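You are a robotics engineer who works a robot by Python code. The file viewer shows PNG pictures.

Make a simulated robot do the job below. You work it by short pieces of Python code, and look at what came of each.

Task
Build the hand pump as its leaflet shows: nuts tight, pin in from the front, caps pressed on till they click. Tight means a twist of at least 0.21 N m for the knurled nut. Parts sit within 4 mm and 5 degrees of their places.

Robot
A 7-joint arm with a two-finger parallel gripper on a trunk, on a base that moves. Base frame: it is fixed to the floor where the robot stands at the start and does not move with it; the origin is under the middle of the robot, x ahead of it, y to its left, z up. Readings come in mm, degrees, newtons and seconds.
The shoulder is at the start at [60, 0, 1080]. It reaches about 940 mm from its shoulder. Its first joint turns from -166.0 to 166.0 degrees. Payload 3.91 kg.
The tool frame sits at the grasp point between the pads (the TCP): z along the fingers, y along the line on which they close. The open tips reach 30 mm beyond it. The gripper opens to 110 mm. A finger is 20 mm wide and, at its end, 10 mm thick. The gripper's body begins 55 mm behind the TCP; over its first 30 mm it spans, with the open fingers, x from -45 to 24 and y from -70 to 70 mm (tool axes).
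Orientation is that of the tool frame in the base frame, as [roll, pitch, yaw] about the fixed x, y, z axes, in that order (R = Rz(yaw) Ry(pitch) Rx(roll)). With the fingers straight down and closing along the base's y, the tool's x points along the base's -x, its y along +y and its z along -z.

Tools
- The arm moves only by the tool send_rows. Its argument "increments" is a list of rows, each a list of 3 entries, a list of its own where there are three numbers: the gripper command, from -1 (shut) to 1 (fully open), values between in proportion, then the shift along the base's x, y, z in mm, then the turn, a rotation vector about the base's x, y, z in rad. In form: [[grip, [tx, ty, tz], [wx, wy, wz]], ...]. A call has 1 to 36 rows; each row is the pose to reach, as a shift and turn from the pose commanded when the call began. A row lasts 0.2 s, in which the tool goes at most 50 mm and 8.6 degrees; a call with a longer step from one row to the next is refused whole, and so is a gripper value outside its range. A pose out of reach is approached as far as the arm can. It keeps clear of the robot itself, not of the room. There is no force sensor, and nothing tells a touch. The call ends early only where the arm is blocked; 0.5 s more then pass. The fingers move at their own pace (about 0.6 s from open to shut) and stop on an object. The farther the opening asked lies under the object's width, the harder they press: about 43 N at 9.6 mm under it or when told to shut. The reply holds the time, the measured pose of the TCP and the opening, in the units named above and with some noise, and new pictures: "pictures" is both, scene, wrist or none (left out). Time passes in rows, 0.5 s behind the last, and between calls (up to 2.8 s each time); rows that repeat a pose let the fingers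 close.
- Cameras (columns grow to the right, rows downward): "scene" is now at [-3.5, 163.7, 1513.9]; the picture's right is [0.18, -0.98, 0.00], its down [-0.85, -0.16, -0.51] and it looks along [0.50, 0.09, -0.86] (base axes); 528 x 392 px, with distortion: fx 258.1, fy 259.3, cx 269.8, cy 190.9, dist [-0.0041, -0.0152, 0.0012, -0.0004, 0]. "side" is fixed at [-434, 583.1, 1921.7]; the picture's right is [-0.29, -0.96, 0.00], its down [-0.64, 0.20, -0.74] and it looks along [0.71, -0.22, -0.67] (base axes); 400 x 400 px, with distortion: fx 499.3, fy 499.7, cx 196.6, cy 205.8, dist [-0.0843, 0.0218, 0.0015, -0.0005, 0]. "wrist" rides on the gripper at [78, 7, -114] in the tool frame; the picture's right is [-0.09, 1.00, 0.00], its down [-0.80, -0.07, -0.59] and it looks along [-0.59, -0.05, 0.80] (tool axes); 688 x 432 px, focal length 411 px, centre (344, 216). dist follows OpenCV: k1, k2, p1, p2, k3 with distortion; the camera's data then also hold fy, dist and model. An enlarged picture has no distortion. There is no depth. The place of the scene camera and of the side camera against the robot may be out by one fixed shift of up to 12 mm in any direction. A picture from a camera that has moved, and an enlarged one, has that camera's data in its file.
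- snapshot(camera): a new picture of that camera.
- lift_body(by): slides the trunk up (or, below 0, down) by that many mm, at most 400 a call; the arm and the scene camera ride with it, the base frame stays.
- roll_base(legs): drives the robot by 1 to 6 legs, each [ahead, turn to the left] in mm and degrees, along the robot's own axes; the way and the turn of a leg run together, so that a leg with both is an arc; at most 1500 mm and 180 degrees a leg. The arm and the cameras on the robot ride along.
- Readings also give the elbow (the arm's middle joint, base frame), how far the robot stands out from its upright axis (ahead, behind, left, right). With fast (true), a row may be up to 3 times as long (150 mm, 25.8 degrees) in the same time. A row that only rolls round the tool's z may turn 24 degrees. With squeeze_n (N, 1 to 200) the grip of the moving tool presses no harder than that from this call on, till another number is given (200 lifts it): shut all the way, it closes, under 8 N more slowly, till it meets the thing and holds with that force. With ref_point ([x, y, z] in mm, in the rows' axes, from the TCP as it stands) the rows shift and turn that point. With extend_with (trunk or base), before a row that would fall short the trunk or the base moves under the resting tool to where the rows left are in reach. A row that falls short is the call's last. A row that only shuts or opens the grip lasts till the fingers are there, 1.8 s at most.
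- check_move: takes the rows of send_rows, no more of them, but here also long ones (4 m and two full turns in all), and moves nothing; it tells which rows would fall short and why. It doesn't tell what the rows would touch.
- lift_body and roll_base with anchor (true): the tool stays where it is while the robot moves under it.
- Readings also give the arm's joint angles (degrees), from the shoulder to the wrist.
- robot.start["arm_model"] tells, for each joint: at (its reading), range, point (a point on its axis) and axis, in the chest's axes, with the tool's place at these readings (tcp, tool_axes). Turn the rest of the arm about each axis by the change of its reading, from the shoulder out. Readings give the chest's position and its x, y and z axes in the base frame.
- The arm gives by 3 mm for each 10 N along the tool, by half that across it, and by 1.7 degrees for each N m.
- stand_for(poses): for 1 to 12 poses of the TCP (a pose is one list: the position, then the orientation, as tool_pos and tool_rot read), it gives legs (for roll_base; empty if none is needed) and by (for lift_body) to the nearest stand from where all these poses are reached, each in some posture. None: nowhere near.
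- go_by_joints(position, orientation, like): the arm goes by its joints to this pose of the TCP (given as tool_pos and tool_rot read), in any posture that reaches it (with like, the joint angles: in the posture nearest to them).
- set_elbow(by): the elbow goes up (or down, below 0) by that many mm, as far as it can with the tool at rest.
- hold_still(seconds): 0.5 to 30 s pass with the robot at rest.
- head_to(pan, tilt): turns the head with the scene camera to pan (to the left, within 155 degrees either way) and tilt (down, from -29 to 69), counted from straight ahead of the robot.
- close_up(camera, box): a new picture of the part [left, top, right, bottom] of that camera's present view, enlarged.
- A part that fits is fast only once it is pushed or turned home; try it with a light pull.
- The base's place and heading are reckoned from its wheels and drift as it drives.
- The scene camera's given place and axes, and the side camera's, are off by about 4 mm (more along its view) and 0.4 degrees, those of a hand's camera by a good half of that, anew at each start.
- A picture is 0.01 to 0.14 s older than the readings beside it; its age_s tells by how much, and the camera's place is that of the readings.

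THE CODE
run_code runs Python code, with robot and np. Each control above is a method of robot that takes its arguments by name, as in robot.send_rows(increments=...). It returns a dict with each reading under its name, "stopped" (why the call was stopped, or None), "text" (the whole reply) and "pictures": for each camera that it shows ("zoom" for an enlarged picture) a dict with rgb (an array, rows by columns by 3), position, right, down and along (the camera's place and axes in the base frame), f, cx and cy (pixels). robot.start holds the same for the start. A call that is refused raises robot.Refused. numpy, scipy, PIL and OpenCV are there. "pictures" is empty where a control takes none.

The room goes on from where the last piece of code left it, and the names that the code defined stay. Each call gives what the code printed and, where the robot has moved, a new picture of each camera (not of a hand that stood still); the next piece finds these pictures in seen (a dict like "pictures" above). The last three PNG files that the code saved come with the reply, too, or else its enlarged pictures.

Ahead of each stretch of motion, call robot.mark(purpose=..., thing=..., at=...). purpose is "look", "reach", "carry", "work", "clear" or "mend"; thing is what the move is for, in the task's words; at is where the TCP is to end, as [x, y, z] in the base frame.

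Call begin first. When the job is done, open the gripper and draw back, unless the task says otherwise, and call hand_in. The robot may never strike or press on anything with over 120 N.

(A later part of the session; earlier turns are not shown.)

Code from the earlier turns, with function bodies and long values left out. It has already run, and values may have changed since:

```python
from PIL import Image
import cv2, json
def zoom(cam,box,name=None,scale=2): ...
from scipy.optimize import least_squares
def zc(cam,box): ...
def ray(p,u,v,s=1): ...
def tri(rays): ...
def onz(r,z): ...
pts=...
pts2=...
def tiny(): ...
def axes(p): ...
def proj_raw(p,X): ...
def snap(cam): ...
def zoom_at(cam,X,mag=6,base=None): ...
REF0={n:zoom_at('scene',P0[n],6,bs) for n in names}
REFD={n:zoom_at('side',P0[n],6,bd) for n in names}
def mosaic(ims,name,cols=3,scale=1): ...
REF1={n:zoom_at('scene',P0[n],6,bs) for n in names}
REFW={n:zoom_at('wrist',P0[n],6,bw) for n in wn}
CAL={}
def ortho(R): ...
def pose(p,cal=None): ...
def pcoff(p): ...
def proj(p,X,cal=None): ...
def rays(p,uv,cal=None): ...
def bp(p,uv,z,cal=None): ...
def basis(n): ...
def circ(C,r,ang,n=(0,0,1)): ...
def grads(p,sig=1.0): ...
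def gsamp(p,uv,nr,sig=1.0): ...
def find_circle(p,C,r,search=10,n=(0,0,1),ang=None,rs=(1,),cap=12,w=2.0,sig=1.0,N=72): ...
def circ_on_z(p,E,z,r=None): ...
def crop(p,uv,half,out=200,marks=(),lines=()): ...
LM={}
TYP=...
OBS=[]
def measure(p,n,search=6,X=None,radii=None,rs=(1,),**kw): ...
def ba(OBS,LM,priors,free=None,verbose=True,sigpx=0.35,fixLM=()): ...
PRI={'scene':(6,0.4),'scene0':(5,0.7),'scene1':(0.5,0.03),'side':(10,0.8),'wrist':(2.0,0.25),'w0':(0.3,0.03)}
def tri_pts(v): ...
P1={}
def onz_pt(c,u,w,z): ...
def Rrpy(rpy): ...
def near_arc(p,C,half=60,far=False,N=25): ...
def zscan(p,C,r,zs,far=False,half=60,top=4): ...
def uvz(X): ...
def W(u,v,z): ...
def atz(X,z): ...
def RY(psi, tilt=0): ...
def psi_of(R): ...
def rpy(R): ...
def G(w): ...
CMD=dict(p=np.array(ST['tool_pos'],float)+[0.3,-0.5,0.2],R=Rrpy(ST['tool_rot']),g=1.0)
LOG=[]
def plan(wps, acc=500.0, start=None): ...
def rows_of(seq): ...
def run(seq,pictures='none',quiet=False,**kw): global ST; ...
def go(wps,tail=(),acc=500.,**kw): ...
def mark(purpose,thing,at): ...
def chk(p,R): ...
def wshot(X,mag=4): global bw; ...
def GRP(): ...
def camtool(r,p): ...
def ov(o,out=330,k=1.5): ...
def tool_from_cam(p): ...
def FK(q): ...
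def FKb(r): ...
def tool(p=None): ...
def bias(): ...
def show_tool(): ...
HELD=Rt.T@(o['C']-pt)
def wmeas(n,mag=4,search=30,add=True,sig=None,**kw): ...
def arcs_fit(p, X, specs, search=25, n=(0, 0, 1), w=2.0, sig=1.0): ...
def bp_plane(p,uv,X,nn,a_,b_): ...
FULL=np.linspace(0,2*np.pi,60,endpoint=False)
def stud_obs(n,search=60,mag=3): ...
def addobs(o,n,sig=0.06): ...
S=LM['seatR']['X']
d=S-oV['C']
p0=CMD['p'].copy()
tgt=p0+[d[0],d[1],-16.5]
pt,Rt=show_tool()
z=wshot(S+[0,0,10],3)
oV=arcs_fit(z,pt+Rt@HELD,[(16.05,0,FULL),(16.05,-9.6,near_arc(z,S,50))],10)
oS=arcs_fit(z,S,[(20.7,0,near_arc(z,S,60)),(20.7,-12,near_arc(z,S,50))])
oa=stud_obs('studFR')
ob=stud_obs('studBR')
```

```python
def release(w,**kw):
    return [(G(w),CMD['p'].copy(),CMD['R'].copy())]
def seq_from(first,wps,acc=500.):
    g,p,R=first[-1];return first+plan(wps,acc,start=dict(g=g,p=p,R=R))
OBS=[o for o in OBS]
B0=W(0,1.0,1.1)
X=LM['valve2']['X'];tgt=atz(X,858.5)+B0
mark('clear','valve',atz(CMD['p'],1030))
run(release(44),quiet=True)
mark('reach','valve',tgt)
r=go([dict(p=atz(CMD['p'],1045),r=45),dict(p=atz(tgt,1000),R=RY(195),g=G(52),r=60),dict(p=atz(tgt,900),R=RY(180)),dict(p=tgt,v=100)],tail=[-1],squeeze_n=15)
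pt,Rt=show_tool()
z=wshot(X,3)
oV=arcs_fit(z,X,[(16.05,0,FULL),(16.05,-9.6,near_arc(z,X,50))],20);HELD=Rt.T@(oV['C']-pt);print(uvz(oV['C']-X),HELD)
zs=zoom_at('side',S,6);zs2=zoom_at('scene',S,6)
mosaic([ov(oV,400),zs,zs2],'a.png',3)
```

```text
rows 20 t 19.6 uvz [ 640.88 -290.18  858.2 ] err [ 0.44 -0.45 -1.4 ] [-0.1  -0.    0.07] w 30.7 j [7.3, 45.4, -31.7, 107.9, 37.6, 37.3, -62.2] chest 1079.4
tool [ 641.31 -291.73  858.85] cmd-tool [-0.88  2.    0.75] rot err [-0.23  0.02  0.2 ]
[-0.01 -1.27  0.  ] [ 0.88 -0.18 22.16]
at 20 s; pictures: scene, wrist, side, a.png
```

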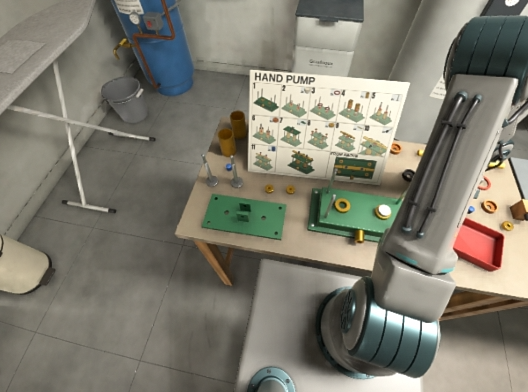

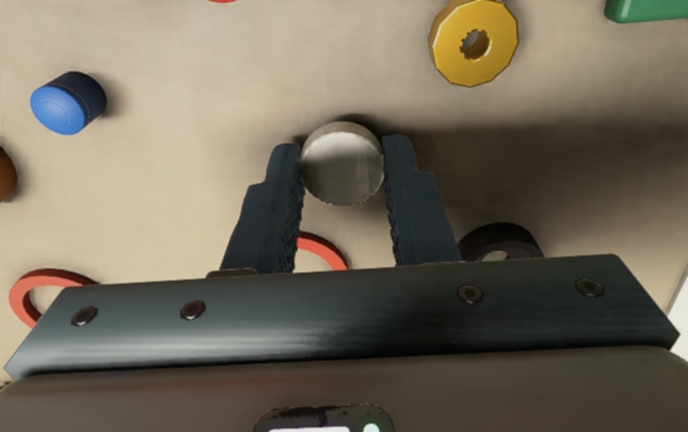

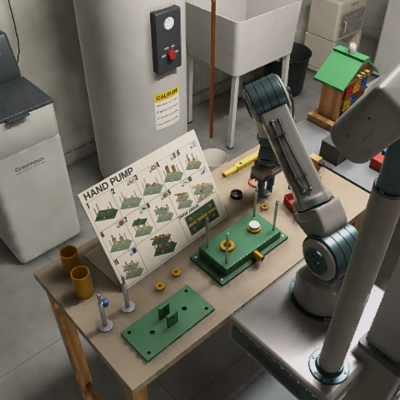

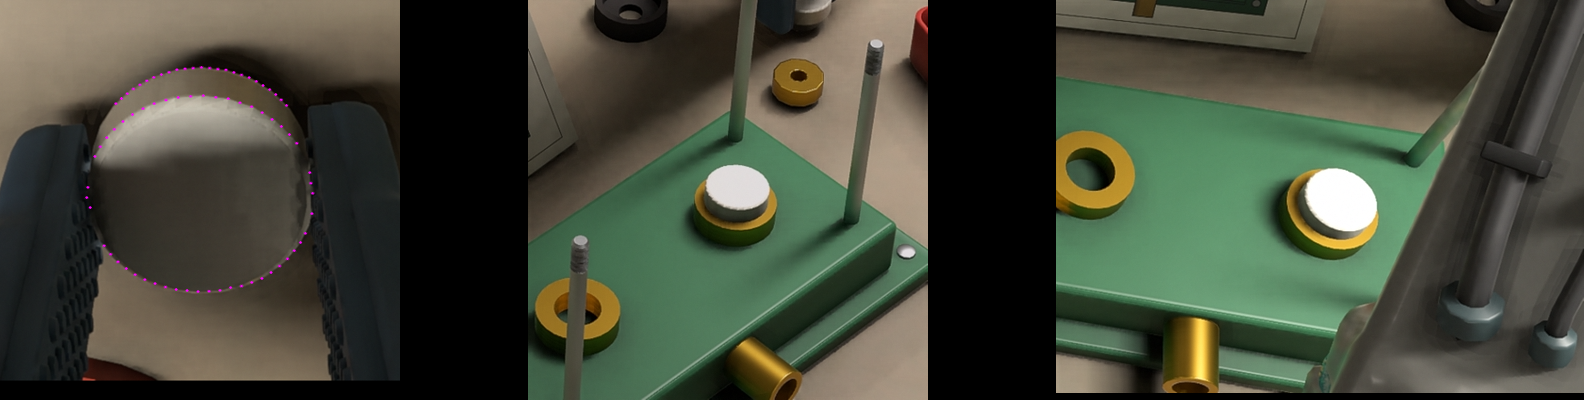

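```python
def multi_circle(pics,X,specs_fn,search=8):
    rs=[];os_=[]
    for p in pics:
        o=arcs_fit(p,X,specs_fn(p),search);os_.append(o);c,d=rays(p,o['uv']);rs.append((c,d[0]))
    x,e=tri(rs);return x,e,os_
zs2['grp']='scene1'
x,e,_=multi_circle([zs,zs2],atz(S,883.6),lambda p:[(16.0,0,FULL)]);print('valve1 rel seat',uvz(x-S),e)
zz=wshot(LM['nut3']['X'],4);o=arcs_fit(zz,LM['nut3']['X'],[(4.37,0,FULL)],30);addobs(o,'nut3',0.15)
S=LM['seatL']['X'];zpl=873.8+9.8+HELD[2]
tgt=atz(S,zpl)-RY(90)@[HELD[0],HELD[1],0]+B0
mark('carry','valve',tgt)
r=go([dict(p=atz(CMD['p'],1050),R=RY(165),r=70),dict(p=atz(tgt,1060),R=RY(92),r=55),dict(p=tgt+[0,0,14],R=RY(90))])
pt,Rt=show_tool()
z=wshot(S+[0,0,10],3)
oS=arcs_fit(z,S,[(20.7,0,near_arc(z,S,75)),(11.45,0,near_arc(z,S,40)),(20.7,-12,near_arc(z,S,50))]);addobs(oS,'seatL')
oa=stud_obs('studFL');addobs(oa,'studFL');ob=stud_obs('studBL');addobs(ob,'studBL')
oV=arcs_fit(z,pt+Rt@HELD,[(16.05,0,FULL),(16.05,-9.6,near_arc(z,S,50))],10)
print('valve-seat',uvz(oV['C']-oS['C']),Rt.T@(oV['C']-pt))
mosaic([ov(o) for o in (oS,oa,ob,oV)],'a.png',4)
```

```text
valve1 rel seat [ 0.13 -0.34  9.33] [np.float64(0.14962543132996756), np.float64(0.14962543132984188)]
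nut3 d [-0.6  -0.85] rms 0.06 score 0.54 frac 0.73
rows 18 t 23.7 uvz [526.89  -3.17 920.4 ] err [-1.46 -0.44 -0.46] [-0.    0.1   0.07] w 30.7 j [-49.5, 23.0, -48.8, 141.8, 38.6, 28.1, 58.0] chest 1079.9
tool [526.62  -3.68 919.45] cmd-tool [1.73 0.94 1.41] rot err [-0.01  0.    0.02]
seatL d [-2.7  -1.16] rms 0.11 score 0.33 frac 0.53
studFL d [-2.16 -2.47] rms 0.02 score 0.36 frac 0.78
studBL d [-1.25 -2.59] rms 0.03 score 0.36 frac 0.79
valve-seat [ 0.79  1.15 23.49] [ 0.82 -0.36 22.16]
at 24 s; pictures: scene, wrist, side, a.png
```

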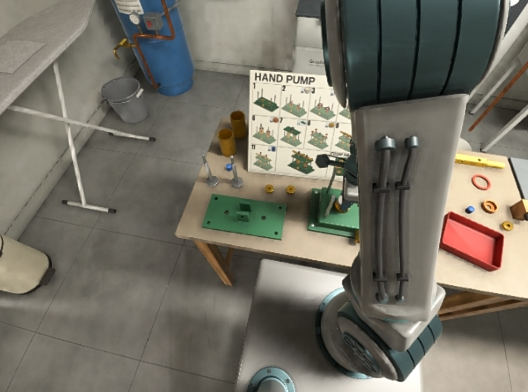

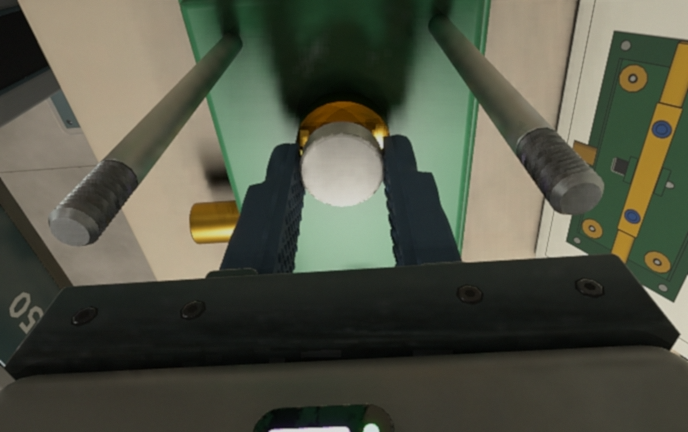

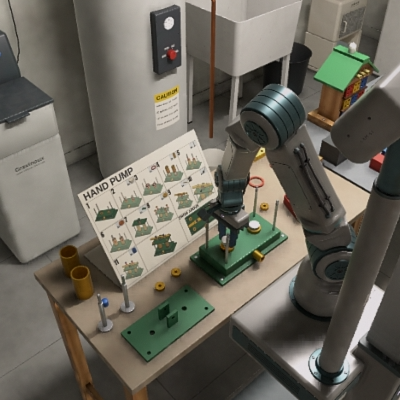

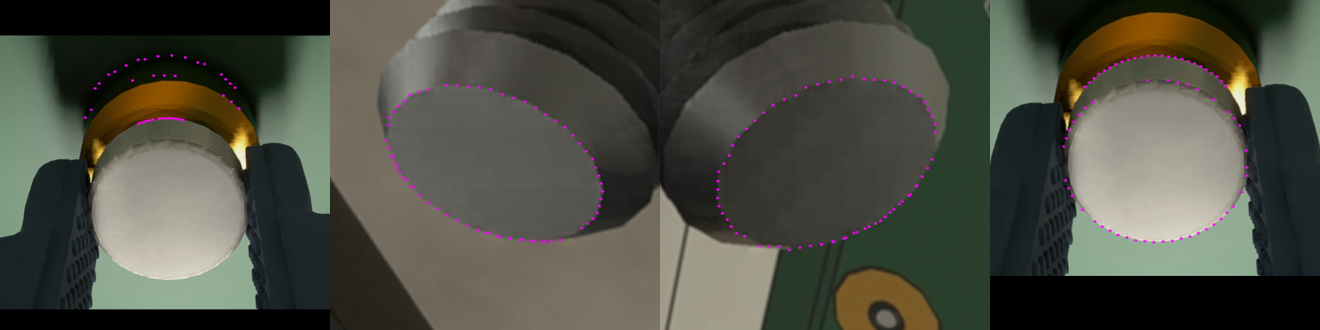

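```python
OBS=[o for o in OBS if o is not oS]
s=ba(OBS,LM,PRI,verbose=False)
S=LM['seatL']['X']
oS=arcs_fit(z,S,[(20.7,0,near_arc(z,S,75)),(20.7,-12,near_arc(z,S,50))],10);addobs(oS,'seatL')
s=ba(OBS,LM,PRI)
S=LM['seatL']['X'];pt,Rt=show_tool()
oV=arcs_fit(z,pt+Rt@HELD,[(16.05,0,FULL),(16.05,-9.6,near_arc(z,S,50))],10)
print('valve-seat',uvz(oV['C']-S),Rt.T@(oV['C']-pt),[o['res'] for o in OBS[-3:]])
mosaic([ov(o) for o in (oS,oV)],'a.png',4)
```

```text
seatL d [-0.08 -0.03] rms 0.09 score 0.46 frac 0.66
rms 0.2589999534312908
scene [-1.05 -0.48  2.54] [-0.22  0.19  0.08]
scene0 [-2.54 -2.21  1.31] [-0.01 -0.28 -0.45]
scene1 [0.02 0.02 0.  ] [-0.  0.  0.]
side [-8.   -5.2   3.38] [ 0.07 -0.23 -0.33]
wrist [ 0.1  -1.69 -1.38] [-0.07 -0.12  0.3 ]
w0 [-0.61 -0.45  0.38] [-0.01  0.05  0.01]
w1 [0.5  0.17 0.08] [ 0.01 -0.04  0.  ]
w2 [ 0.42 -0.24 -0.52] [-0.02 -0.01  0.01]
w3 [-0.19  0.97  0.01] [-0.06  0.03  0.04]
w4 [-0.35 -0.24 -0.25] [ 0.08 -0.04 -0.01]
w6 [0.07 0.21 0.07] [ 0.01 -0.   -0.01]
w7 [ 0.16 -0.59  0.  ] [-0.02 -0.02  0.03]
tool [527.4   -2.67 919.27] cmd-tool [ 0.94 -0.06  1.6 ] rot err [-0.01  0.    0.02]
valve-seat [-0.3   1.95 22.6 ] [ 0.82 -0.36 22.16] [array([-0.  ,  0.08]), array([-0.02, -0.12]), array([ 0.05, -0.02])]
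at 24 s; pictures: a.png
```

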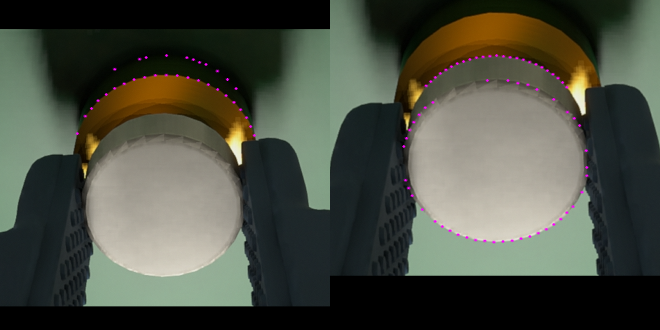

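```python
d=S-oV['C'];p0=CMD['p'].copy()
tgt=p0+[d[0],d[1],-13.2]
mark('carry','valve',tgt)
r=go([dict(p=atz(tgt,p0[2]-0.5),v=8,r=0.5),dict(p=tgt,v=25)])
pt,Rt=show_tool()
z=wshot(S+[0,0,10],3)
oV=arcs_fit(z,pt+Rt@HELD,[(16.05,0,FULL),(16.05,-9.6,near_arc(z,S,50))],10)
oS=arcs_fit(z,S,[(20.7,0,near_arc(z,S,60)),(20.7,-12,near_arc(z,S,50))],12)
print('valve-seat',uvz(oV['C']-oS['C']),Rt.T@(oV['C']-pt))
oa=stud_obs('studFL');addobs(oa,'studFL');ob=stud_obs('studBL');addobs(ob,'studBL')
mosaic([ov(o) for o in (oS,oa,ob,oV)],'a.png',4)
```

```text
rows 4 t 24.8 uvz [528.81  -5.01 908.1 ] err [ 0.16 -0.32  0.44] [-0.    0.1   0.07] w 30.7 j [-45.9, 24.7, -45.2, 142.0, 42.1, 26.2, 54.5] chest 1079.9
tool [527.86  -4.83 908.42] cmd-tool [ 0.79  0.14 -0.76] rot err [ 0.01 -0.05  0.05]
valve-seat [ 0.47  0.85 11.75] [ 0.81 -0.37 22.16]
studFL d [-2.31 -1.94] rms 0.04 score 0.28 frac 0.41
studBL d [ 1.21 -2.14] rms 0.04 score 0.30 frac 0.39
at 25 s; pictures: scene, wrist, side, a.png
```

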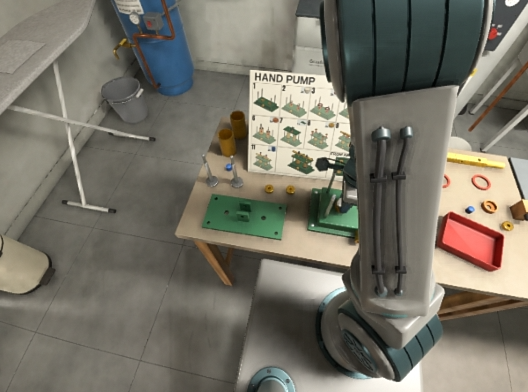

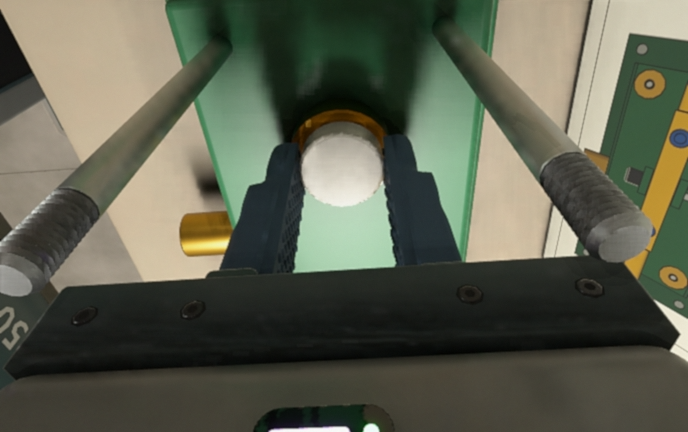

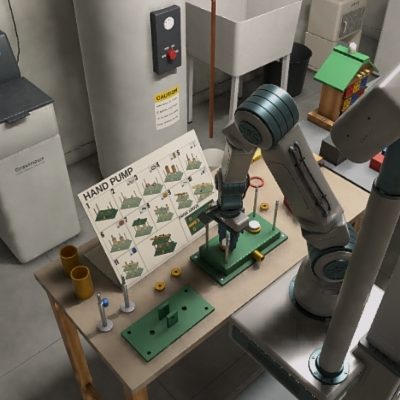

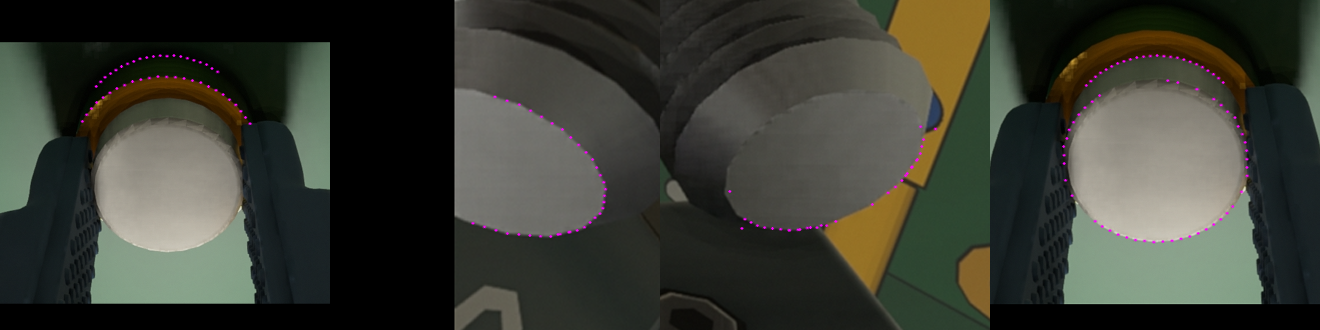

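```python
addobs(oS,'seatL')
for k in PRI:
    if k[0]=='w' and k!='wrist': PRI[k]=(0.9,0.12)
s=ba(OBS,LM,PRI,verbose=False)
def hist():
    seenp={}
    for o in OBS:
        g=o['p'].get('grp','')
        if g[:1]=='w' and g!='w0': seenp[g]=o['p']
    for g,p in seenp.items():
        L=LOG[int(g[1:])-1];pt,Rt=tool(p);c=L['cmd']
        print(g,'psi %.0f'%psi_of(c['R']),'at',uvz(c['p']).round(),'cmd-true',uvz(c['p']-pt),'cmd-read',uvz(c['p']-L['r']['tool_pos']),'cmd-FK',uvz(c['p']-FKb(L['r'])[0]),'grp',CAL[g][:3])
hist();print(CAL['wrist'][:3],np.degrees(CAL['wrist'][3:]))
for n in LM: print(n,uvz(LM[n]['X']))
tiny()
```

```text
seatL d [-0.31 -1.06] rms 0.05 score 0.51 frac 0.92
w1 psi 270 at [ 526. -234.  900.] cmd-true [0.06 1.82 0.7 ] cmd-read [ 0.67  0.61 -0.1 ] cmd-FK [ 0.8  -0.94  0.36] grp [ 0.54  0.3  -0.01]
w2 psi 270 at [ 524. -232.  859.] cmd-true [0.03 2.19 0.33] cmd-read [0.18 0.24 0.96] cmd-FK [-0.24 -0.83  0.52] grp [ 0.45 -0.1  -0.66]
w3 psi 270 at [ 527. -112.  923.] cmd-true [1.42 1.46 0.88] cmd-read [0.94 1.04 0.2 ] cmd-FK [ 2.02 -0.59  0.57] grp [-0.21  1.14 -0.23]
w4 psi 270 at [ 529. -113.  907.] cmd-true [0.82 1.86 0.29] cmd-read [-0.15  0.79 -0.4 ] cmd-FK [ 1.06 -0.19 -0.22] grp [-0.36 -0.07 -0.5 ]
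w6 psi 180 at [ 640. -290.  860.] cmd-true [-0.6   1.28  0.46] cmd-read [-0.44  0.45  1.4 ] cmd-FK [ 0.28 -0.22  0.24] grp [0.11 0.18 0.04]
w7 psi 90 at [528.  -3. 921.] cmd-true [0.95 0.07 1.32] cmd-read [1.46 0.44 0.46] cmd-FK [ 0.95 -0.84  0.73] grp [ 0.11 -0.21 -0.12]
w8 psi 90 at [529.  -5. 908.] cmd-true [0.57 0.05 0.59] cmd-read [-0.16  0.32 -0.44] cmd-FK [ 0.28 -0.95  0.23] grp [ 0.12 -1.13  0.98]
[ 0.2  -1.74 -1.38] [-0.04 -0.11  0.31]
seatL [527.34  -3.9  874.84]
seatR [ 527.4  -114.31  874.84]
ring1 [ 709.29 -321.85  823.25]
ring2 [ 725.04 -450.87  823.25]
cup1 [ 809.93 -181.47  831.46]
cup2 [ 633.91 -453.15  831.46]
bar1 [696.15 378.46 902.9 ]
bar2 [782.72 362.16 902.9 ]
plBL [504.68 365.06 827.53]
plFL [424.38 363.08 827.53]
plBR [509.52 168.46 827.53]
plFR [429.08 166.53 827.53]
plL [465.56 320.98 827.52]
plR [468.21 210.59 827.52]
levL [ 804.38 -341.24  837.27]
levR [ 803.75 -451.69  837.27]
nut1 [568.9  213.03 831.55]
nut2 [578.04 147.79 831.55]
nut3 [ 599.29 -244.39  831.55]
nut4 [ 575.49 -489.46  831.55]
studBL [567.5   39.21 981.72]
studFL [487.13  39.21 981.72]
studBR [ 567.57 -157.45  981.72]
studFR [ 487.32 -157.49  981.72]
valve1 [ 524.09 -234.47  837.79]
valve2 [ 639.18 -291.    837.79]
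at 25 s; pictures: t.png
```

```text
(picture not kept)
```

```python
def ZT(): return LM['ring1']['X'][2]-5.6
B0=W(0.2,1.0,0.5)
X=LM['ring1']['X'];tgt=atz(X,ZT()+31.2)+W(-0.5,1.2,0.4)
mark('clear','valve',atz(CMD['p'],1030))
run(release(44),quiet=True)
mark('reach','red sealing ring',tgt)
r=go([dict(p=atz(CMD['p'],1055),r=45),dict(p=atz(tgt,1030)+W(-25,40,0),R=RY(165),g=G(76),r=70),dict(p=atz(tgt,890),R=RY(180),r=20),dict(p=tgt,v=70)],tail=[-1],squeeze_n=12)
pt,Rt=show_tool()
z=wshot(X,2)
RING=lambda p,C:[(21.4,0,FULL),(28.3,0,near_arc(p,C,55)),(28.3,0,near_arc(p,C,55,far=True)),(28.3,-5.6,near_arc(p,C,50))]
oV=arcs_fit(z,X,RING(z,X),16);HELD=Rt.T@(oV['C']-pt);print(uvz(oV['C']-X),HELD,oV['rms'])
zs=zoom_at('side',S,6)
mosaic([ov(oV,400),zs],'a.png',3)
```

```text
rows 22 t 31.8 uvz [ 708.73 -321.43  849.7 ] err [-0.05 -0.78  0.45] [ 0.1  -0.2  -0.03] w 53.0 j [11.3, 53.2, -28.8, 90.9, 33.3, 44.7, -54.5] chest 1080.3
tool [ 708.5  -321.26  849.41] cmd-tool [ 0.29  0.61 -0.16] rot err [ 0.12 -0.06  0.16]
[-1.21  0.45  0.  ] [ 0.45 -0.19 26.16] 0.11806318607963107
at 32 s; pictures: scene, wrist, side, a.png
```

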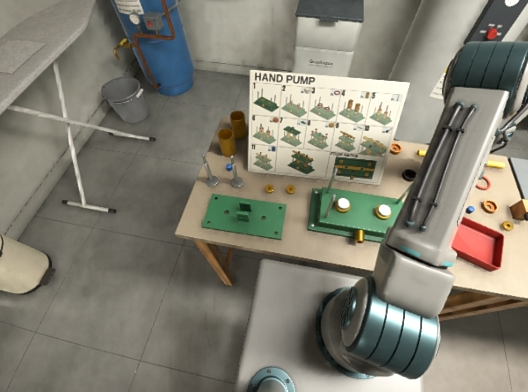

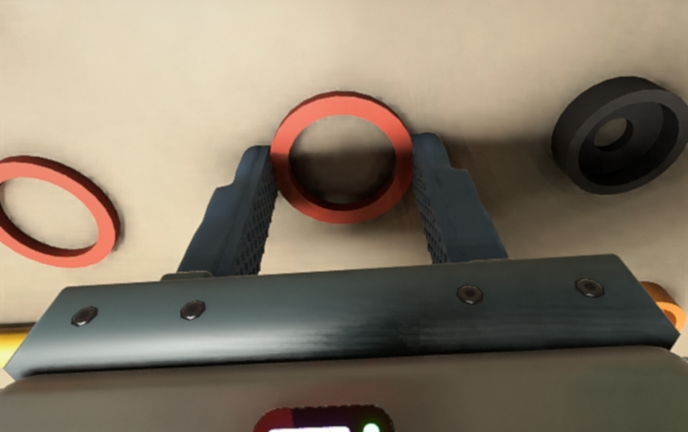

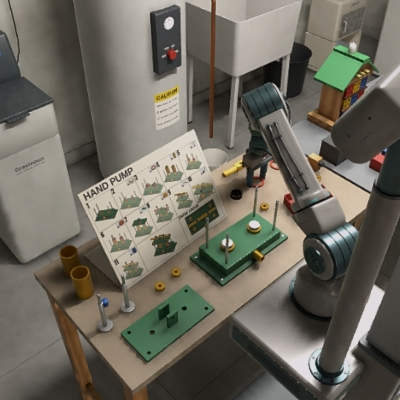

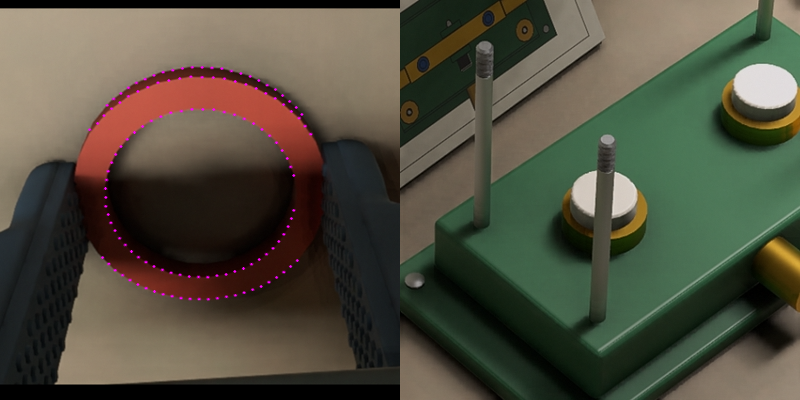

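```python
def fit3d(p,E,specs_r,X,n=(0,0,1)):
    # free centre (3 dof) for edge points E on circles (r,dz), nearest circle taken per point
    o_,d_=rays(p,E);nn=np.array(n,float)
    def f(x):
        out=[]
        for r_,dz in specs_r:
            Q=o_+d_*((((x-o_)@nn)+dz)/(d_@nn))[:,None]-x;Q=Q-np.outer(Q@nn,nn);out.append(np.linalg.norm(Q,axis=1)-r_)
        out=np.array(out);return out[np.abs(out).argmin(0),np.arange(out.shape[1])]
    s=least_squares(f,X,loss='cauchy',f_scale=0.1);return s.x,np.median(np.abs(s.fun))
for n in ('ring1','ring2','seatR','seatL','cup1','cup2','bar1','bar2'):
    print(n,[(D[n].get('grp'),np.round(measure(D[n],n,3)['r'],2).tolist()) for D in (REF0,REF1,REFD,REFW) if n in D and not(n=='cup1' and D is REFD)])
x,e=fit3d(z,oV['E'],[(21.4,0),(28.3,0),(28.3,-5.6)],oV['C']);print('free fit',Rt.T@(x-pt),e)
HELD[2]=25.8
def hover_tcp(X,R,b): return X-R@HELD+b
S=LM['seatR']['X']
tgt=hover_tcp(atz(S,S[2]+17+5.6),RY(270),W(0.8,1.8,0.4))
mark('carry','red sealing ring',tgt-[0,0,29])
r=go([dict(p=atz(CMD['p'],1050),R=RY(195),r=70),dict(p=atz(tgt,1065),R=RY(268),r=50),dict(p=tgt+[0,0,14],R=RY(270),r=5),dict(p=tgt,v=45)])
pt,Rt=show_tool()
oa=stud_obs('studFR');addobs(oa,'studFR');ob=stud_obs('studBR');addobs(ob,'studBR')
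s=ba(OBS,LM,PRI,verbose=False);pt,Rt=show_tool();S=LM['seatR']['X']
z=wshot(S+[0,0,15],2)
oS=arcs_fit(z,S,[(20.7,0,near_arc(z,S,35)),(20.7,-12,near_arc(z,S,50))],6);print(uvz(oS['C']-S))
oV=arcs_fit(z,pt+Rt@HELD,RING(z,S),10)
print('ring-seat',uvz(oV['C']-S),Rt.T@(oV['C']-pt))
x,e=fit3d(z,oV['E'],[(21.4,0),(28.3,0),(28.3,-5.6)],oV['C']);print('free fit',Rt.T@(x-pt),e)
mosaic([ov(o,400) for o in (oS,oa,ob,oV)],'a.png',4)
```

```text
ring1 [('scene0', [21.22, 28.01]), ('scene1', [21.24, 28.01]), (None, [21.23, 28.0]), ('w0', [21.25, 28.03])]
ring2 [('scene0', [21.23, 28.01]), ('scene1', [21.27, 28.03]), (None, [21.18, 27.98]), ('w0', [21.27, 28.04])]
seatR [('scene0', [11.34, 20.57]), ('scene1', [11.36, 20.57]), (None, [11.33, 20.57]), ('w0', [11.43, 20.52])]
seatL [('scene0', [11.34, 20.57]), ('scene1', [11.35, 20.58]), (None, [11.37, 20.56]), ('w0', [11.44, 20.47])]
cup1 [('scene0', [16.32, 20.55]), ('scene1', [16.35, 20.51]), ('w0', [16.41, 20.52])]
cup2 [('scene0', [16.33, 20.54]), ('scene1', [16.36, 20.51]), (None, [16.31, 20.52]), ('w0', [16.43, 20.54])]
bar1 [('scene0', [21.39]), ('scene1', [21.42]), (None, [21.4])]
bar2 [('scene0', [21.41]), ('scene1', [21.41]), (None, [21.41])]
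free fit [ 0.05 -0.22 27.19] 0.042663416161182965
rows 20 t 36.3 uvz [ 527.85 -113.97  923.4 ] err [-0.16 -1.91 -0.24] [ 0.1   0.2  -0.13] w 53.1 j [-1.1, 17.0, -17.1, 140.2, 12.3, 24.3, -116.5] chest 1079.9
tool [ 527.6  -112.85  923.51] cmd-tool [0.41 0.8  0.13] rot err [-0.01  0.24 -0.11]
studFR d [-0.53  1.82] rms 0.03 score 0.36 frac 0.72
studBR d [0.99 1.83] rms 0.04 score 0.47 frac 0.80
tool [ 527.47 -113.92  922.56] cmd-tool [0.54 1.87 1.07] rot err [-0.01  0.24 -0.11]
[0. 0. 0.]
ring-seat [ 0.28 -0.42 21.89] [ 0.68 -0.3  25.8 ]
free fit [ 0.16 -0.21 26.88] 0.0477316009351334
at 36 s; pictures: scene, wrist, side, a.png
```

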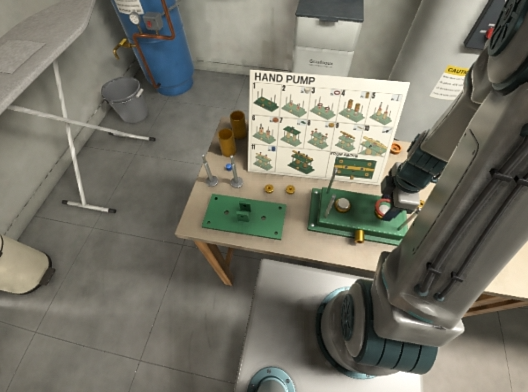

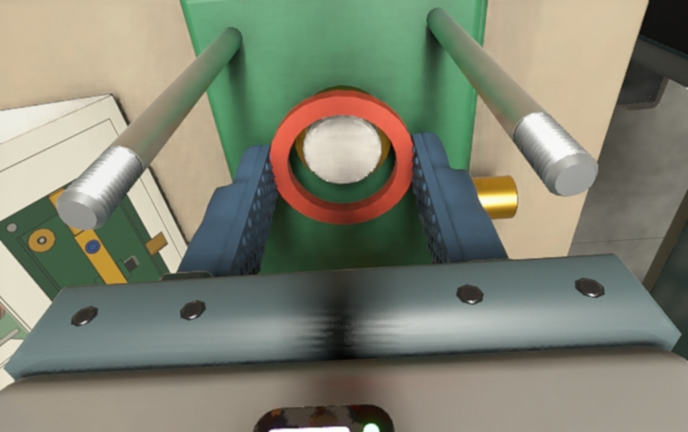

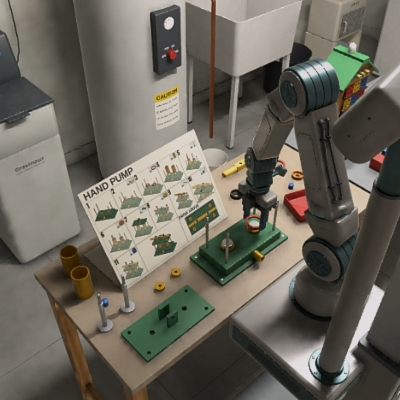

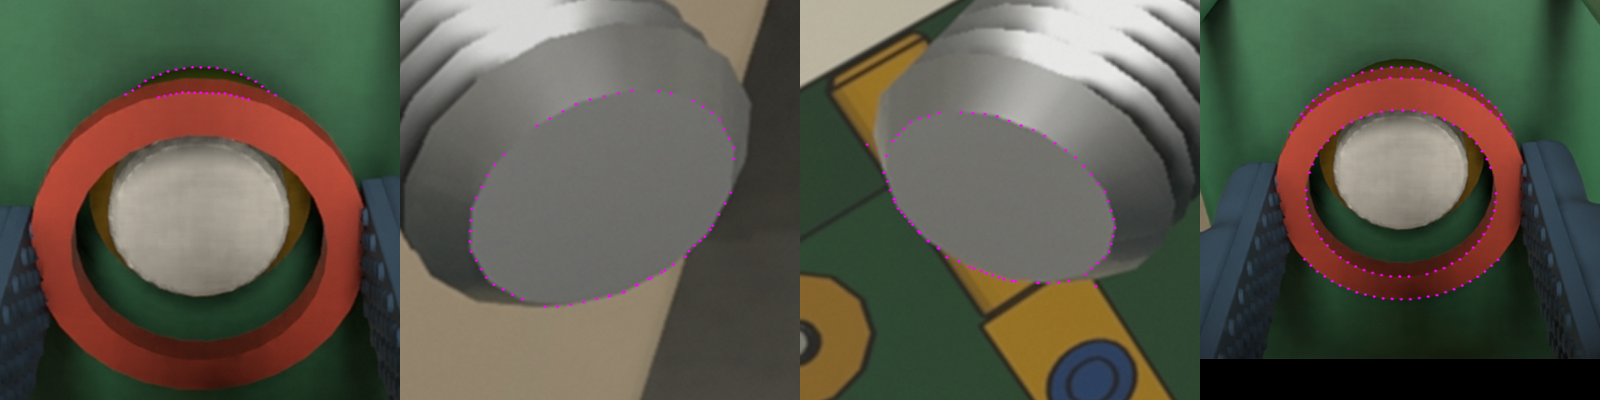

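```python
TYP.update(ring=[21.25,28.03],seat=[11.4,20.55],cup=[16.4,20.53])
RING=lambda p,C:[(21.25,0,FULL),(28.03,0,near_arc(p,C,55)),(28.03,0,near_arc(p,C,55,far=True)),(28.03,-5.5,near_arc(p,C,50))]
d=S-oV['C'];p0=CMD['p'].copy()
tgt=p0+[d[0],d[1],-28.6]
mark('carry','red sealing ring',tgt)
r=go([dict(p=atz(tgt,p0[2]-10),v=50,r=2),dict(p=tgt,v=25)])
pt,Rt=show_tool()
z=wshot(S,2)
oV=arcs_fit(z,pt+Rt@HELD,RING(z,S),10);print(Rt.T@(oV['C']-pt))
oS=arcs_fit(z,S,[(20.55,0,near_arc(z,S,100))],10);print('ring-seat',uvz(oV['C']-oS['C']))
zs=zoom_at('side',S,6)
mosaic([ov(oV,400),ov(oS,400),zs],'a.png',3)
```

```text
rows 6 t 37.8 uvz [ 527.93 -112.8   895.3 ] err [ 0.2  -1.16  0.26] [ 0.1   0.1  -0.13] w 53.1 j [0.6, 21.7, -15.3, 140.8, 17.4, 19.2, -121.2] chest 1080.0
tool [ 528.39 -112.75  894.39] cmd-tool [-0.67  1.11  0.65] rot err [ 0.09  0.11 -0.12]
[ 0.8  -0.16 25.8 ]
ring-seat [ 0.25  1.12 -6.29]
at 38 s; pictures: scene, wrist, side, a.png
```

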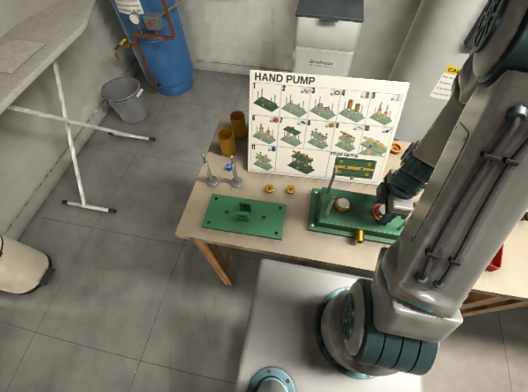

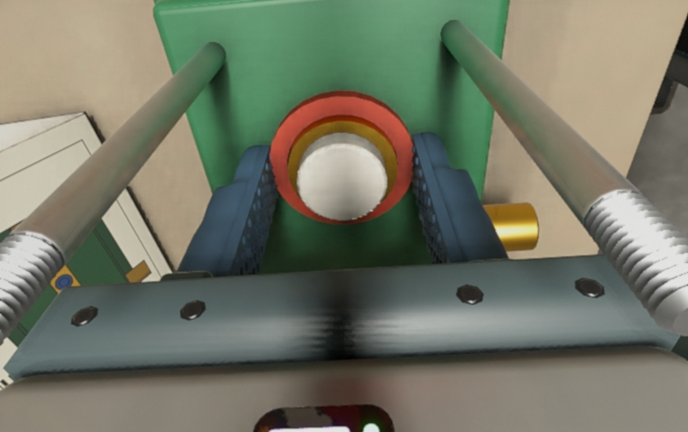

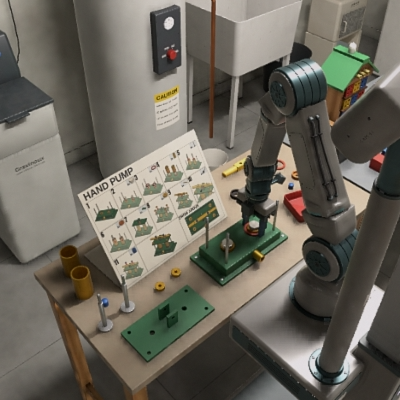

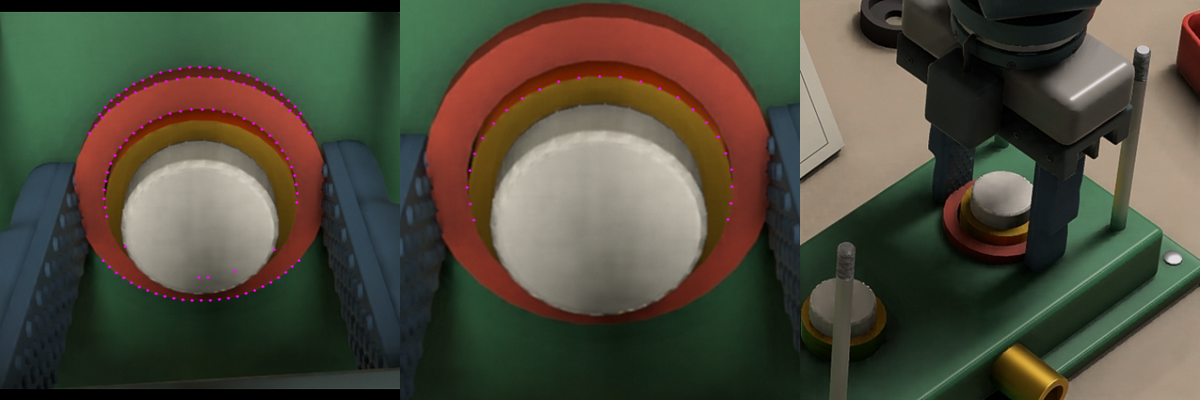

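```python
X=LM['ring2']['X'];tgt=atz(X,ZT()+31.2)+W(-0.3,1.0,0.3)
mark('clear','red sealing ring',atz(CMD['p'],1030))
run(release(66),quiet=True)
mark('reach','red sealing ring',tgt)
r=go([dict(p=atz(CMD['p'],1060),r=45),dict(p=atz(tgt,1000)+W(-20,40,0),R=RY(192),g=G(76),r=80),dict(p=atz(tgt,890),R=RY(180),r=20),dict(p=tgt,v=70)],tail=[-1],squeeze_n=12)
pt,Rt=show_tool()
z=wshot(X,2)
oV=arcs_fit(z,X,RING(z,X),16)
x,e=fit3d(z,oV['E'],[(21.25,0),(28.03,0),(28.03,-5.5)],oV['C']);HELD=Rt.T@(x-pt);print(uvz(oV['C']-X),HELD,e)
zs=zoom_at('side',S,6)
mosaic([ov(oV,400),zs],'a.png',3)
```

```text
rows 22 t 44.6 uvz [ 724.1  -450.48  850.1 ] err [-0.54 -0.58  0.94] [ 0.   -0.   -0.03] w 55.1 j [22.9, 65.2, -33.4, 65.8, 35.8, 58.8, -58.7] chest 1078.6
tool [ 724.37 -451.38  850.34] cmd-tool [ 0.28  1.48 -1.18] rot err [-0.04 -0.04 -0.2 ]
[-1.68 -0.68  0.  ] [ 1.54 -0.15 25.93] 0.044734678302191355
at 45 s; pictures: scene, wrist, side, a.png
```

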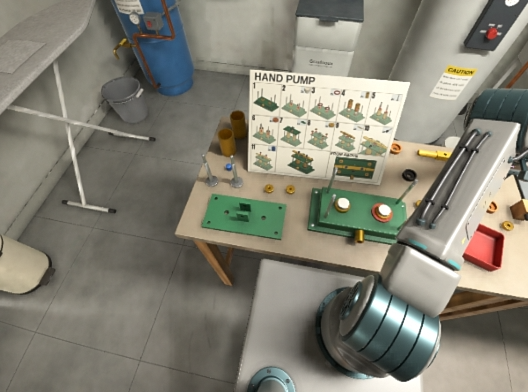

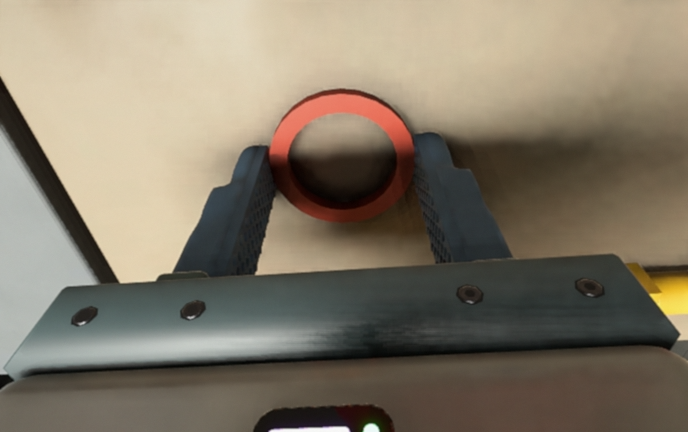

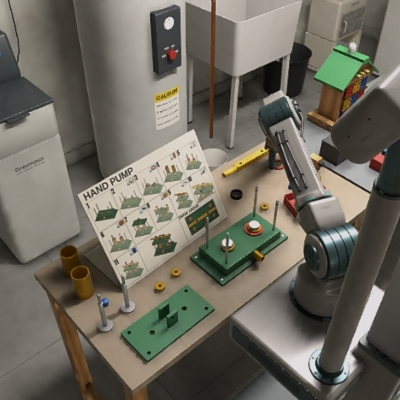

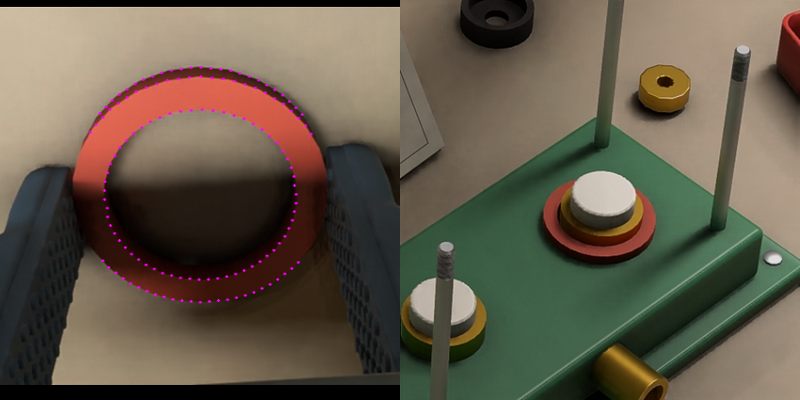

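```python
S=LM['seatL']['X']
tgt=hover_tcp(atz(S,S[2]+16+5.6),RY(90),W(0.7,0.05,0.6))
mark('carry','red sealing ring',tgt-[0,0,28])
r=go([dict(p=atz(CMD['p'],1030)+W(-20,30,0),R=RY(170),r=90),dict(p=atz(tgt,1075),R=RY(92),r=55),dict(p=tgt+[0,0,14],R=RY(90),r=5),dict(p=tgt,v=35)])
oa=stud_obs('studFL');addobs(oa,'studFL');ob=stud_obs('studBL');addobs(ob,'studBL')
s=ba(OBS,LM,PRI,verbose=False);pt,Rt=show_tool();S=LM['seatL']['X']
z=wshot(S+[0,0,15],2)
oV=arcs_fit(z,pt+Rt@HELD,RING(z,S),10)
print('ring-seat',uvz(oV['C']-S),Rt.T@(oV['C']-pt))
x,e=fit3d(z,oV['E'],[(21.25,0),(28.03,0),(28.03,-5.5)],oV['C']);print('free fit',Rt.T@(x-pt),e)
mosaic([ov(o,400) for o in (oa,ob,oV)],'a.png',4)
```

```text
rows 21 t 49.3 uvz [528.55  -6.32 921.8 ] err [ 0.35 -1.08 -1.21] [0.1  0.2  0.07] w 54.9 j [-48.1, 21.9, -47.6, 141.7, 36.1, 28.0, 59.8] chest 1079.2
studFL d [ 0.43 -2.2 ] rms 0.04 score 0.34 frac 0.80
studBL d [ 0.33 -2.15] rms 0.04 score 0.29 frac 0.52
tool [527.86  -6.4  922.39] cmd-tool [0.35 1.16 0.62] rot err [-0.    0.14  0.07]
ring-seat [ 0.17 -0.51 21.37] [ 1.69 -0.2  25.93]
free fit [ 1.71 -0.19 25.89] 0.07042361554029952
at 49 s; pictures: scene, wrist, side, a.png
```

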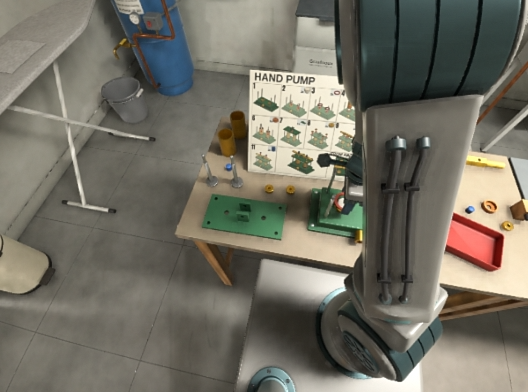

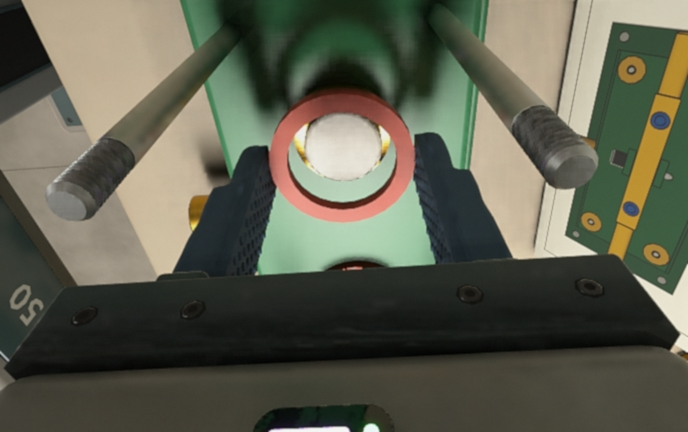

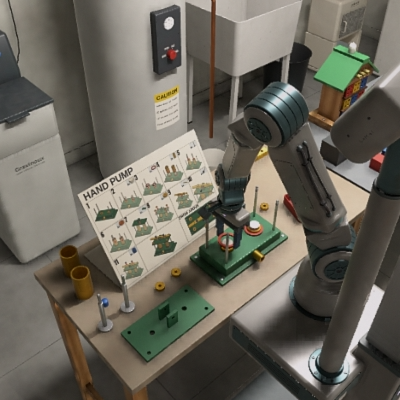

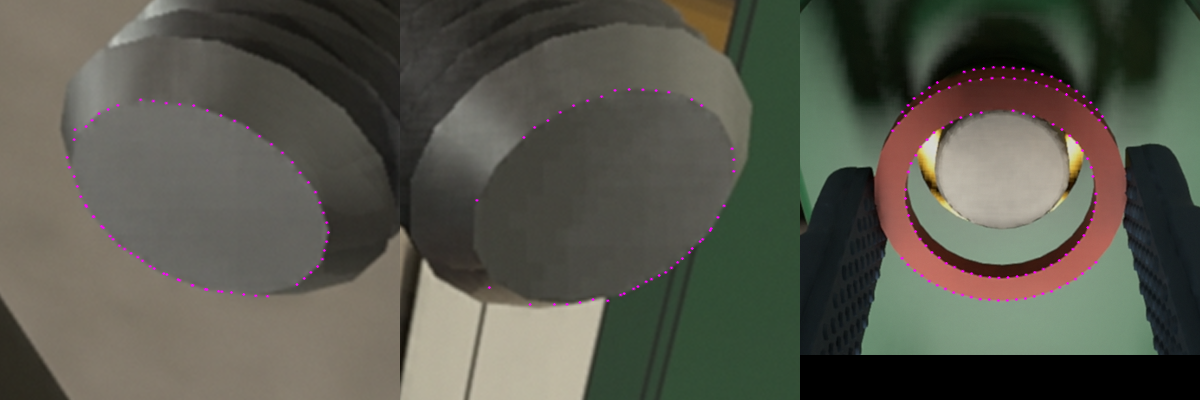

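```python
hist()
d=(S-oV['C'])*0.5;p0=CMD['p'].copy()
tgt=p0+[d[0],d[1],-27.9]
mark('carry','red sealing ring',tgt)
r=go([dict(p=atz(tgt,p0[2]-10),v=50,r=2),dict(p=tgt,v=25)])
pt,Rt=show_tool()
z=wshot(S,2)
oV=arcs_fit(z,pt+Rt@HELD,RING(z,S),10);print(Rt.T@(oV['C']-pt))
oS=arcs_fit(z,S,[(20.55,0,near_arc(z,S,100))],10);print('ring-seat',uvz(oV['C']-oS['C']))
zs=zoom_at('side',S,6)
mosaic([ov(oV,400),ov(oS,400),zs],'a.png',3)
```

```text
w1 psi 270 at [ 526. -234.  900.] cmd-true [0.15 1.93 0.56] cmd-read [ 0.67  0.61 -0.1 ] cmd-FK [ 0.8  -0.94  0.36] grp [0.66 0.54 0.02]
w2 psi 270 at [ 524. -232.  859.] cmd-true [0.12 2.28 0.19] cmd-read [0.18 0.24 0.96] cmd-FK [-0.24 -0.83  0.52] grp [ 0.56  0.16 -0.63]
w3 psi 270 at [ 527. -112.  923.] cmd-true [1.43 1.63 0.72] cmd-read [0.94 1.04 0.2 ] cmd-FK [ 2.02 -0.59  0.57] grp [-0.16  1.38 -0.24]
w4 psi 270 at [ 529. -113.  907.] cmd-true [0.83 2.03 0.13] cmd-read [-0.15  0.79 -0.4 ] cmd-FK [ 1.06 -0.19 -0.22] grp [-0.31  0.18 -0.52]
w6 psi 180 at [ 640. -290.  860.] cmd-true [-0.45  1.45  0.43] cmd-read [-0.44  0.45  1.4 ] cmd-FK [ 0.28 -0.22  0.24] grp [-0.01  0.36  0.15]
w7 psi 90 at [528.  -3. 921.] cmd-true [0.88 0.42 1.17] cmd-read [1.46 0.44 0.46] cmd-FK [ 0.95 -0.84  0.73] grp [0.26 0.43 0.18]
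w8 psi 90 at [529.  -5. 908.] cmd-true [0.5  0.4  0.43] cmd-read [-0.16  0.32 -0.44] cmd-FK [ 0.28 -0.95  0.23] grp [ 0.26 -0.49  1.28]
w11 psi 270 at [ 528. -112.  924.] cmd-true [0.52 2.14 1.02] cmd-read [0.16 1.91 0.24] cmd-FK [2.   0.59 0.48] grp [ 0.03 -1.25  0.14]
w15 psi 90 at [528.  -5. 923.] cmd-true [0.35 1.16 0.62] cmd-read [-0.35  1.08  1.21] cmd-FK [0.18 1.11 0.83] grp [-0.36 -1.11 -0.9 ]
rows 6 t 50.8 uvz [527.64  -4.93 896.5 ] err [-0.48  0.05  1.39] [0.1  0.1  0.07] w 54.9 j [-41.2, 25.6, -40.0, 142.3, 43.7, 23.7, 52.9] chest 1079.2
tool [526.99  -3.57 893.99] cmd-tool [ 1.13 -1.41  1.12] rot err [0.05 0.13 0.08]
[ 1.7  -0.18 25.93]
ring-seat [-0.4  -0.28 -7.03]
at 51 s; pictures: scene, wrist, side, a.png
```

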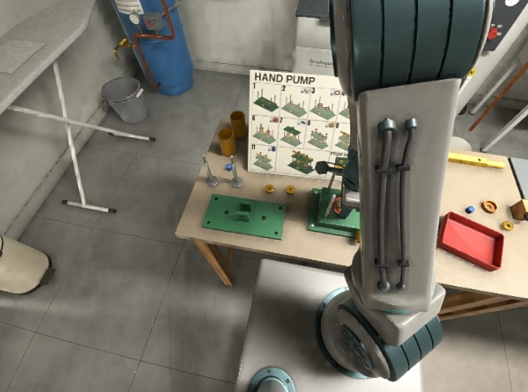

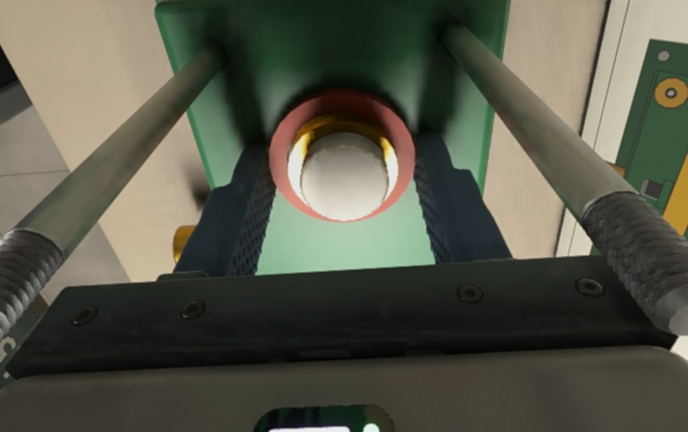

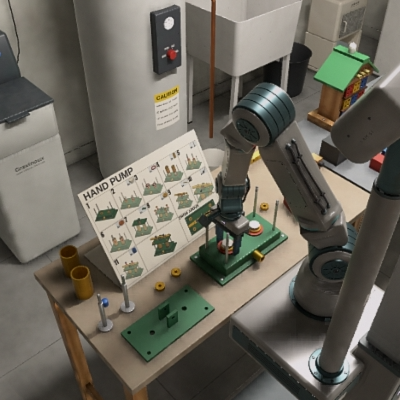

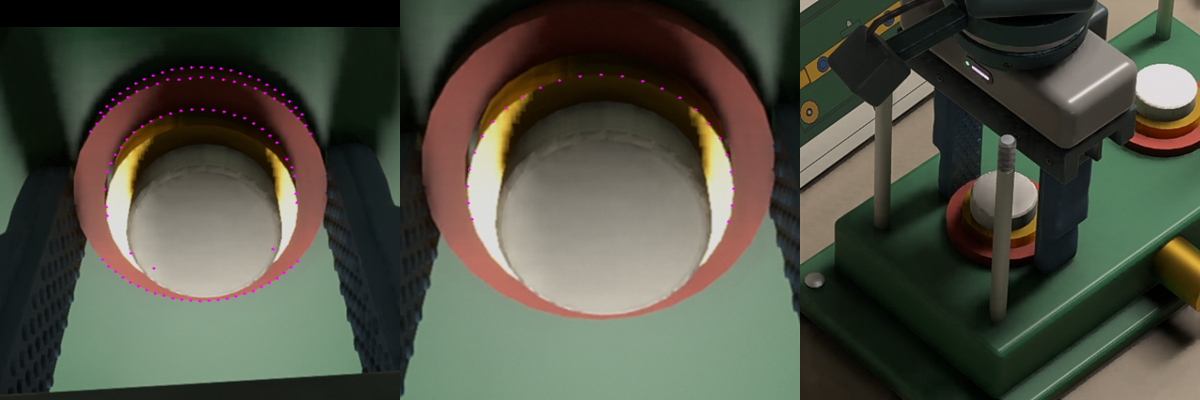

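```python
for k in ('leafTL','leafTR','leafBL','leafBR','pist1','pist2','cap1','cap2','pin'):
    P1[k],e=tri_pts({**pts,**pts2}[k]);print(k,uvz(P1[k]))
X=LM['bar1']['X'];Rg=RY(90,15)
tgt=X-[0,0,12]-Rg@[0,0,17]+W(0.2,0.7,0.3)
mark('clear','red sealing ring',atz(CMD['p'],1030))
run(release(66),quiet=True)
mark('reach','brass barrel',tgt)
r=go([dict(p=atz(CMD['p'],1065),r=45),dict(p=W(635,380,1050),R=Rg,r=70),dict(p=tgt+[0,0,60],r=25),dict(p=tgt,v=90)],tail=[-1],squeeze_n=30)
pt,Rt=show_tool()
z=wshot(X-[0,0,30],1.6)
BAR=lambda p,C:[(21.41,0,FULL),(25.4,0,near_arc(p,C,55)),(25.4,0,near_arc(p,C,55,far=True))]
oV=arcs_fit(z,X,[(21.41,0,FULL)],14)
x,e=fit3d(z,oV['E'],[(21.41,0)],oV['C']);HELD=Rt.T@(x-pt);print(uvz(oV['C']-X),uvz(x-X),HELD,e)
im=z['rgb'].copy();im=(255*(im/255.)**0.7).astype(np.uint8)
for e in oV['E']: cv2.circle(im,(int(e[0]),int(e[1])),1,(255,0,255),-1)
Image.fromarray(im).save('a.png')
```

```text
leafTL [ 774.32  302.29 1084.31]
leafTR [ 798.59 -116.85 1084.23]
leafBL [627.9  295.65 818.25]
leafBR [ 652.39 -127.78  816.17]
pist1 [565.48 396.92 953.85]
pist2 [576.39 318.22 953.37]
cap1 [625.05 356.75 835.43]
cap2 [ 611.43 -390.96  831.98]
pin [ 594.95 -537.06  851.74]
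rows 21 t 57.1 uvz [696.82 383.76 906.9 ] err [ 0.17  0.89 -0.95] [ 0.1   0.1  -0.16] w 50.0 j [-63.8, 65.8, -43.0, 60.3, 28.0, 74.8, 118.8] chest 1080.9
tool [695.94 382.42 907.59] cmd-tool [0.71 0.46 0.26] rot err [ 0.03  0.01 -0.15]
[-0.68 -2.31  0.  ] [-0.76 -2.98 -0.46] [-6.09 -0.23  6.73] 0.06686398769359947
at 57 s; pictures: scene, wrist, side, a.png
```

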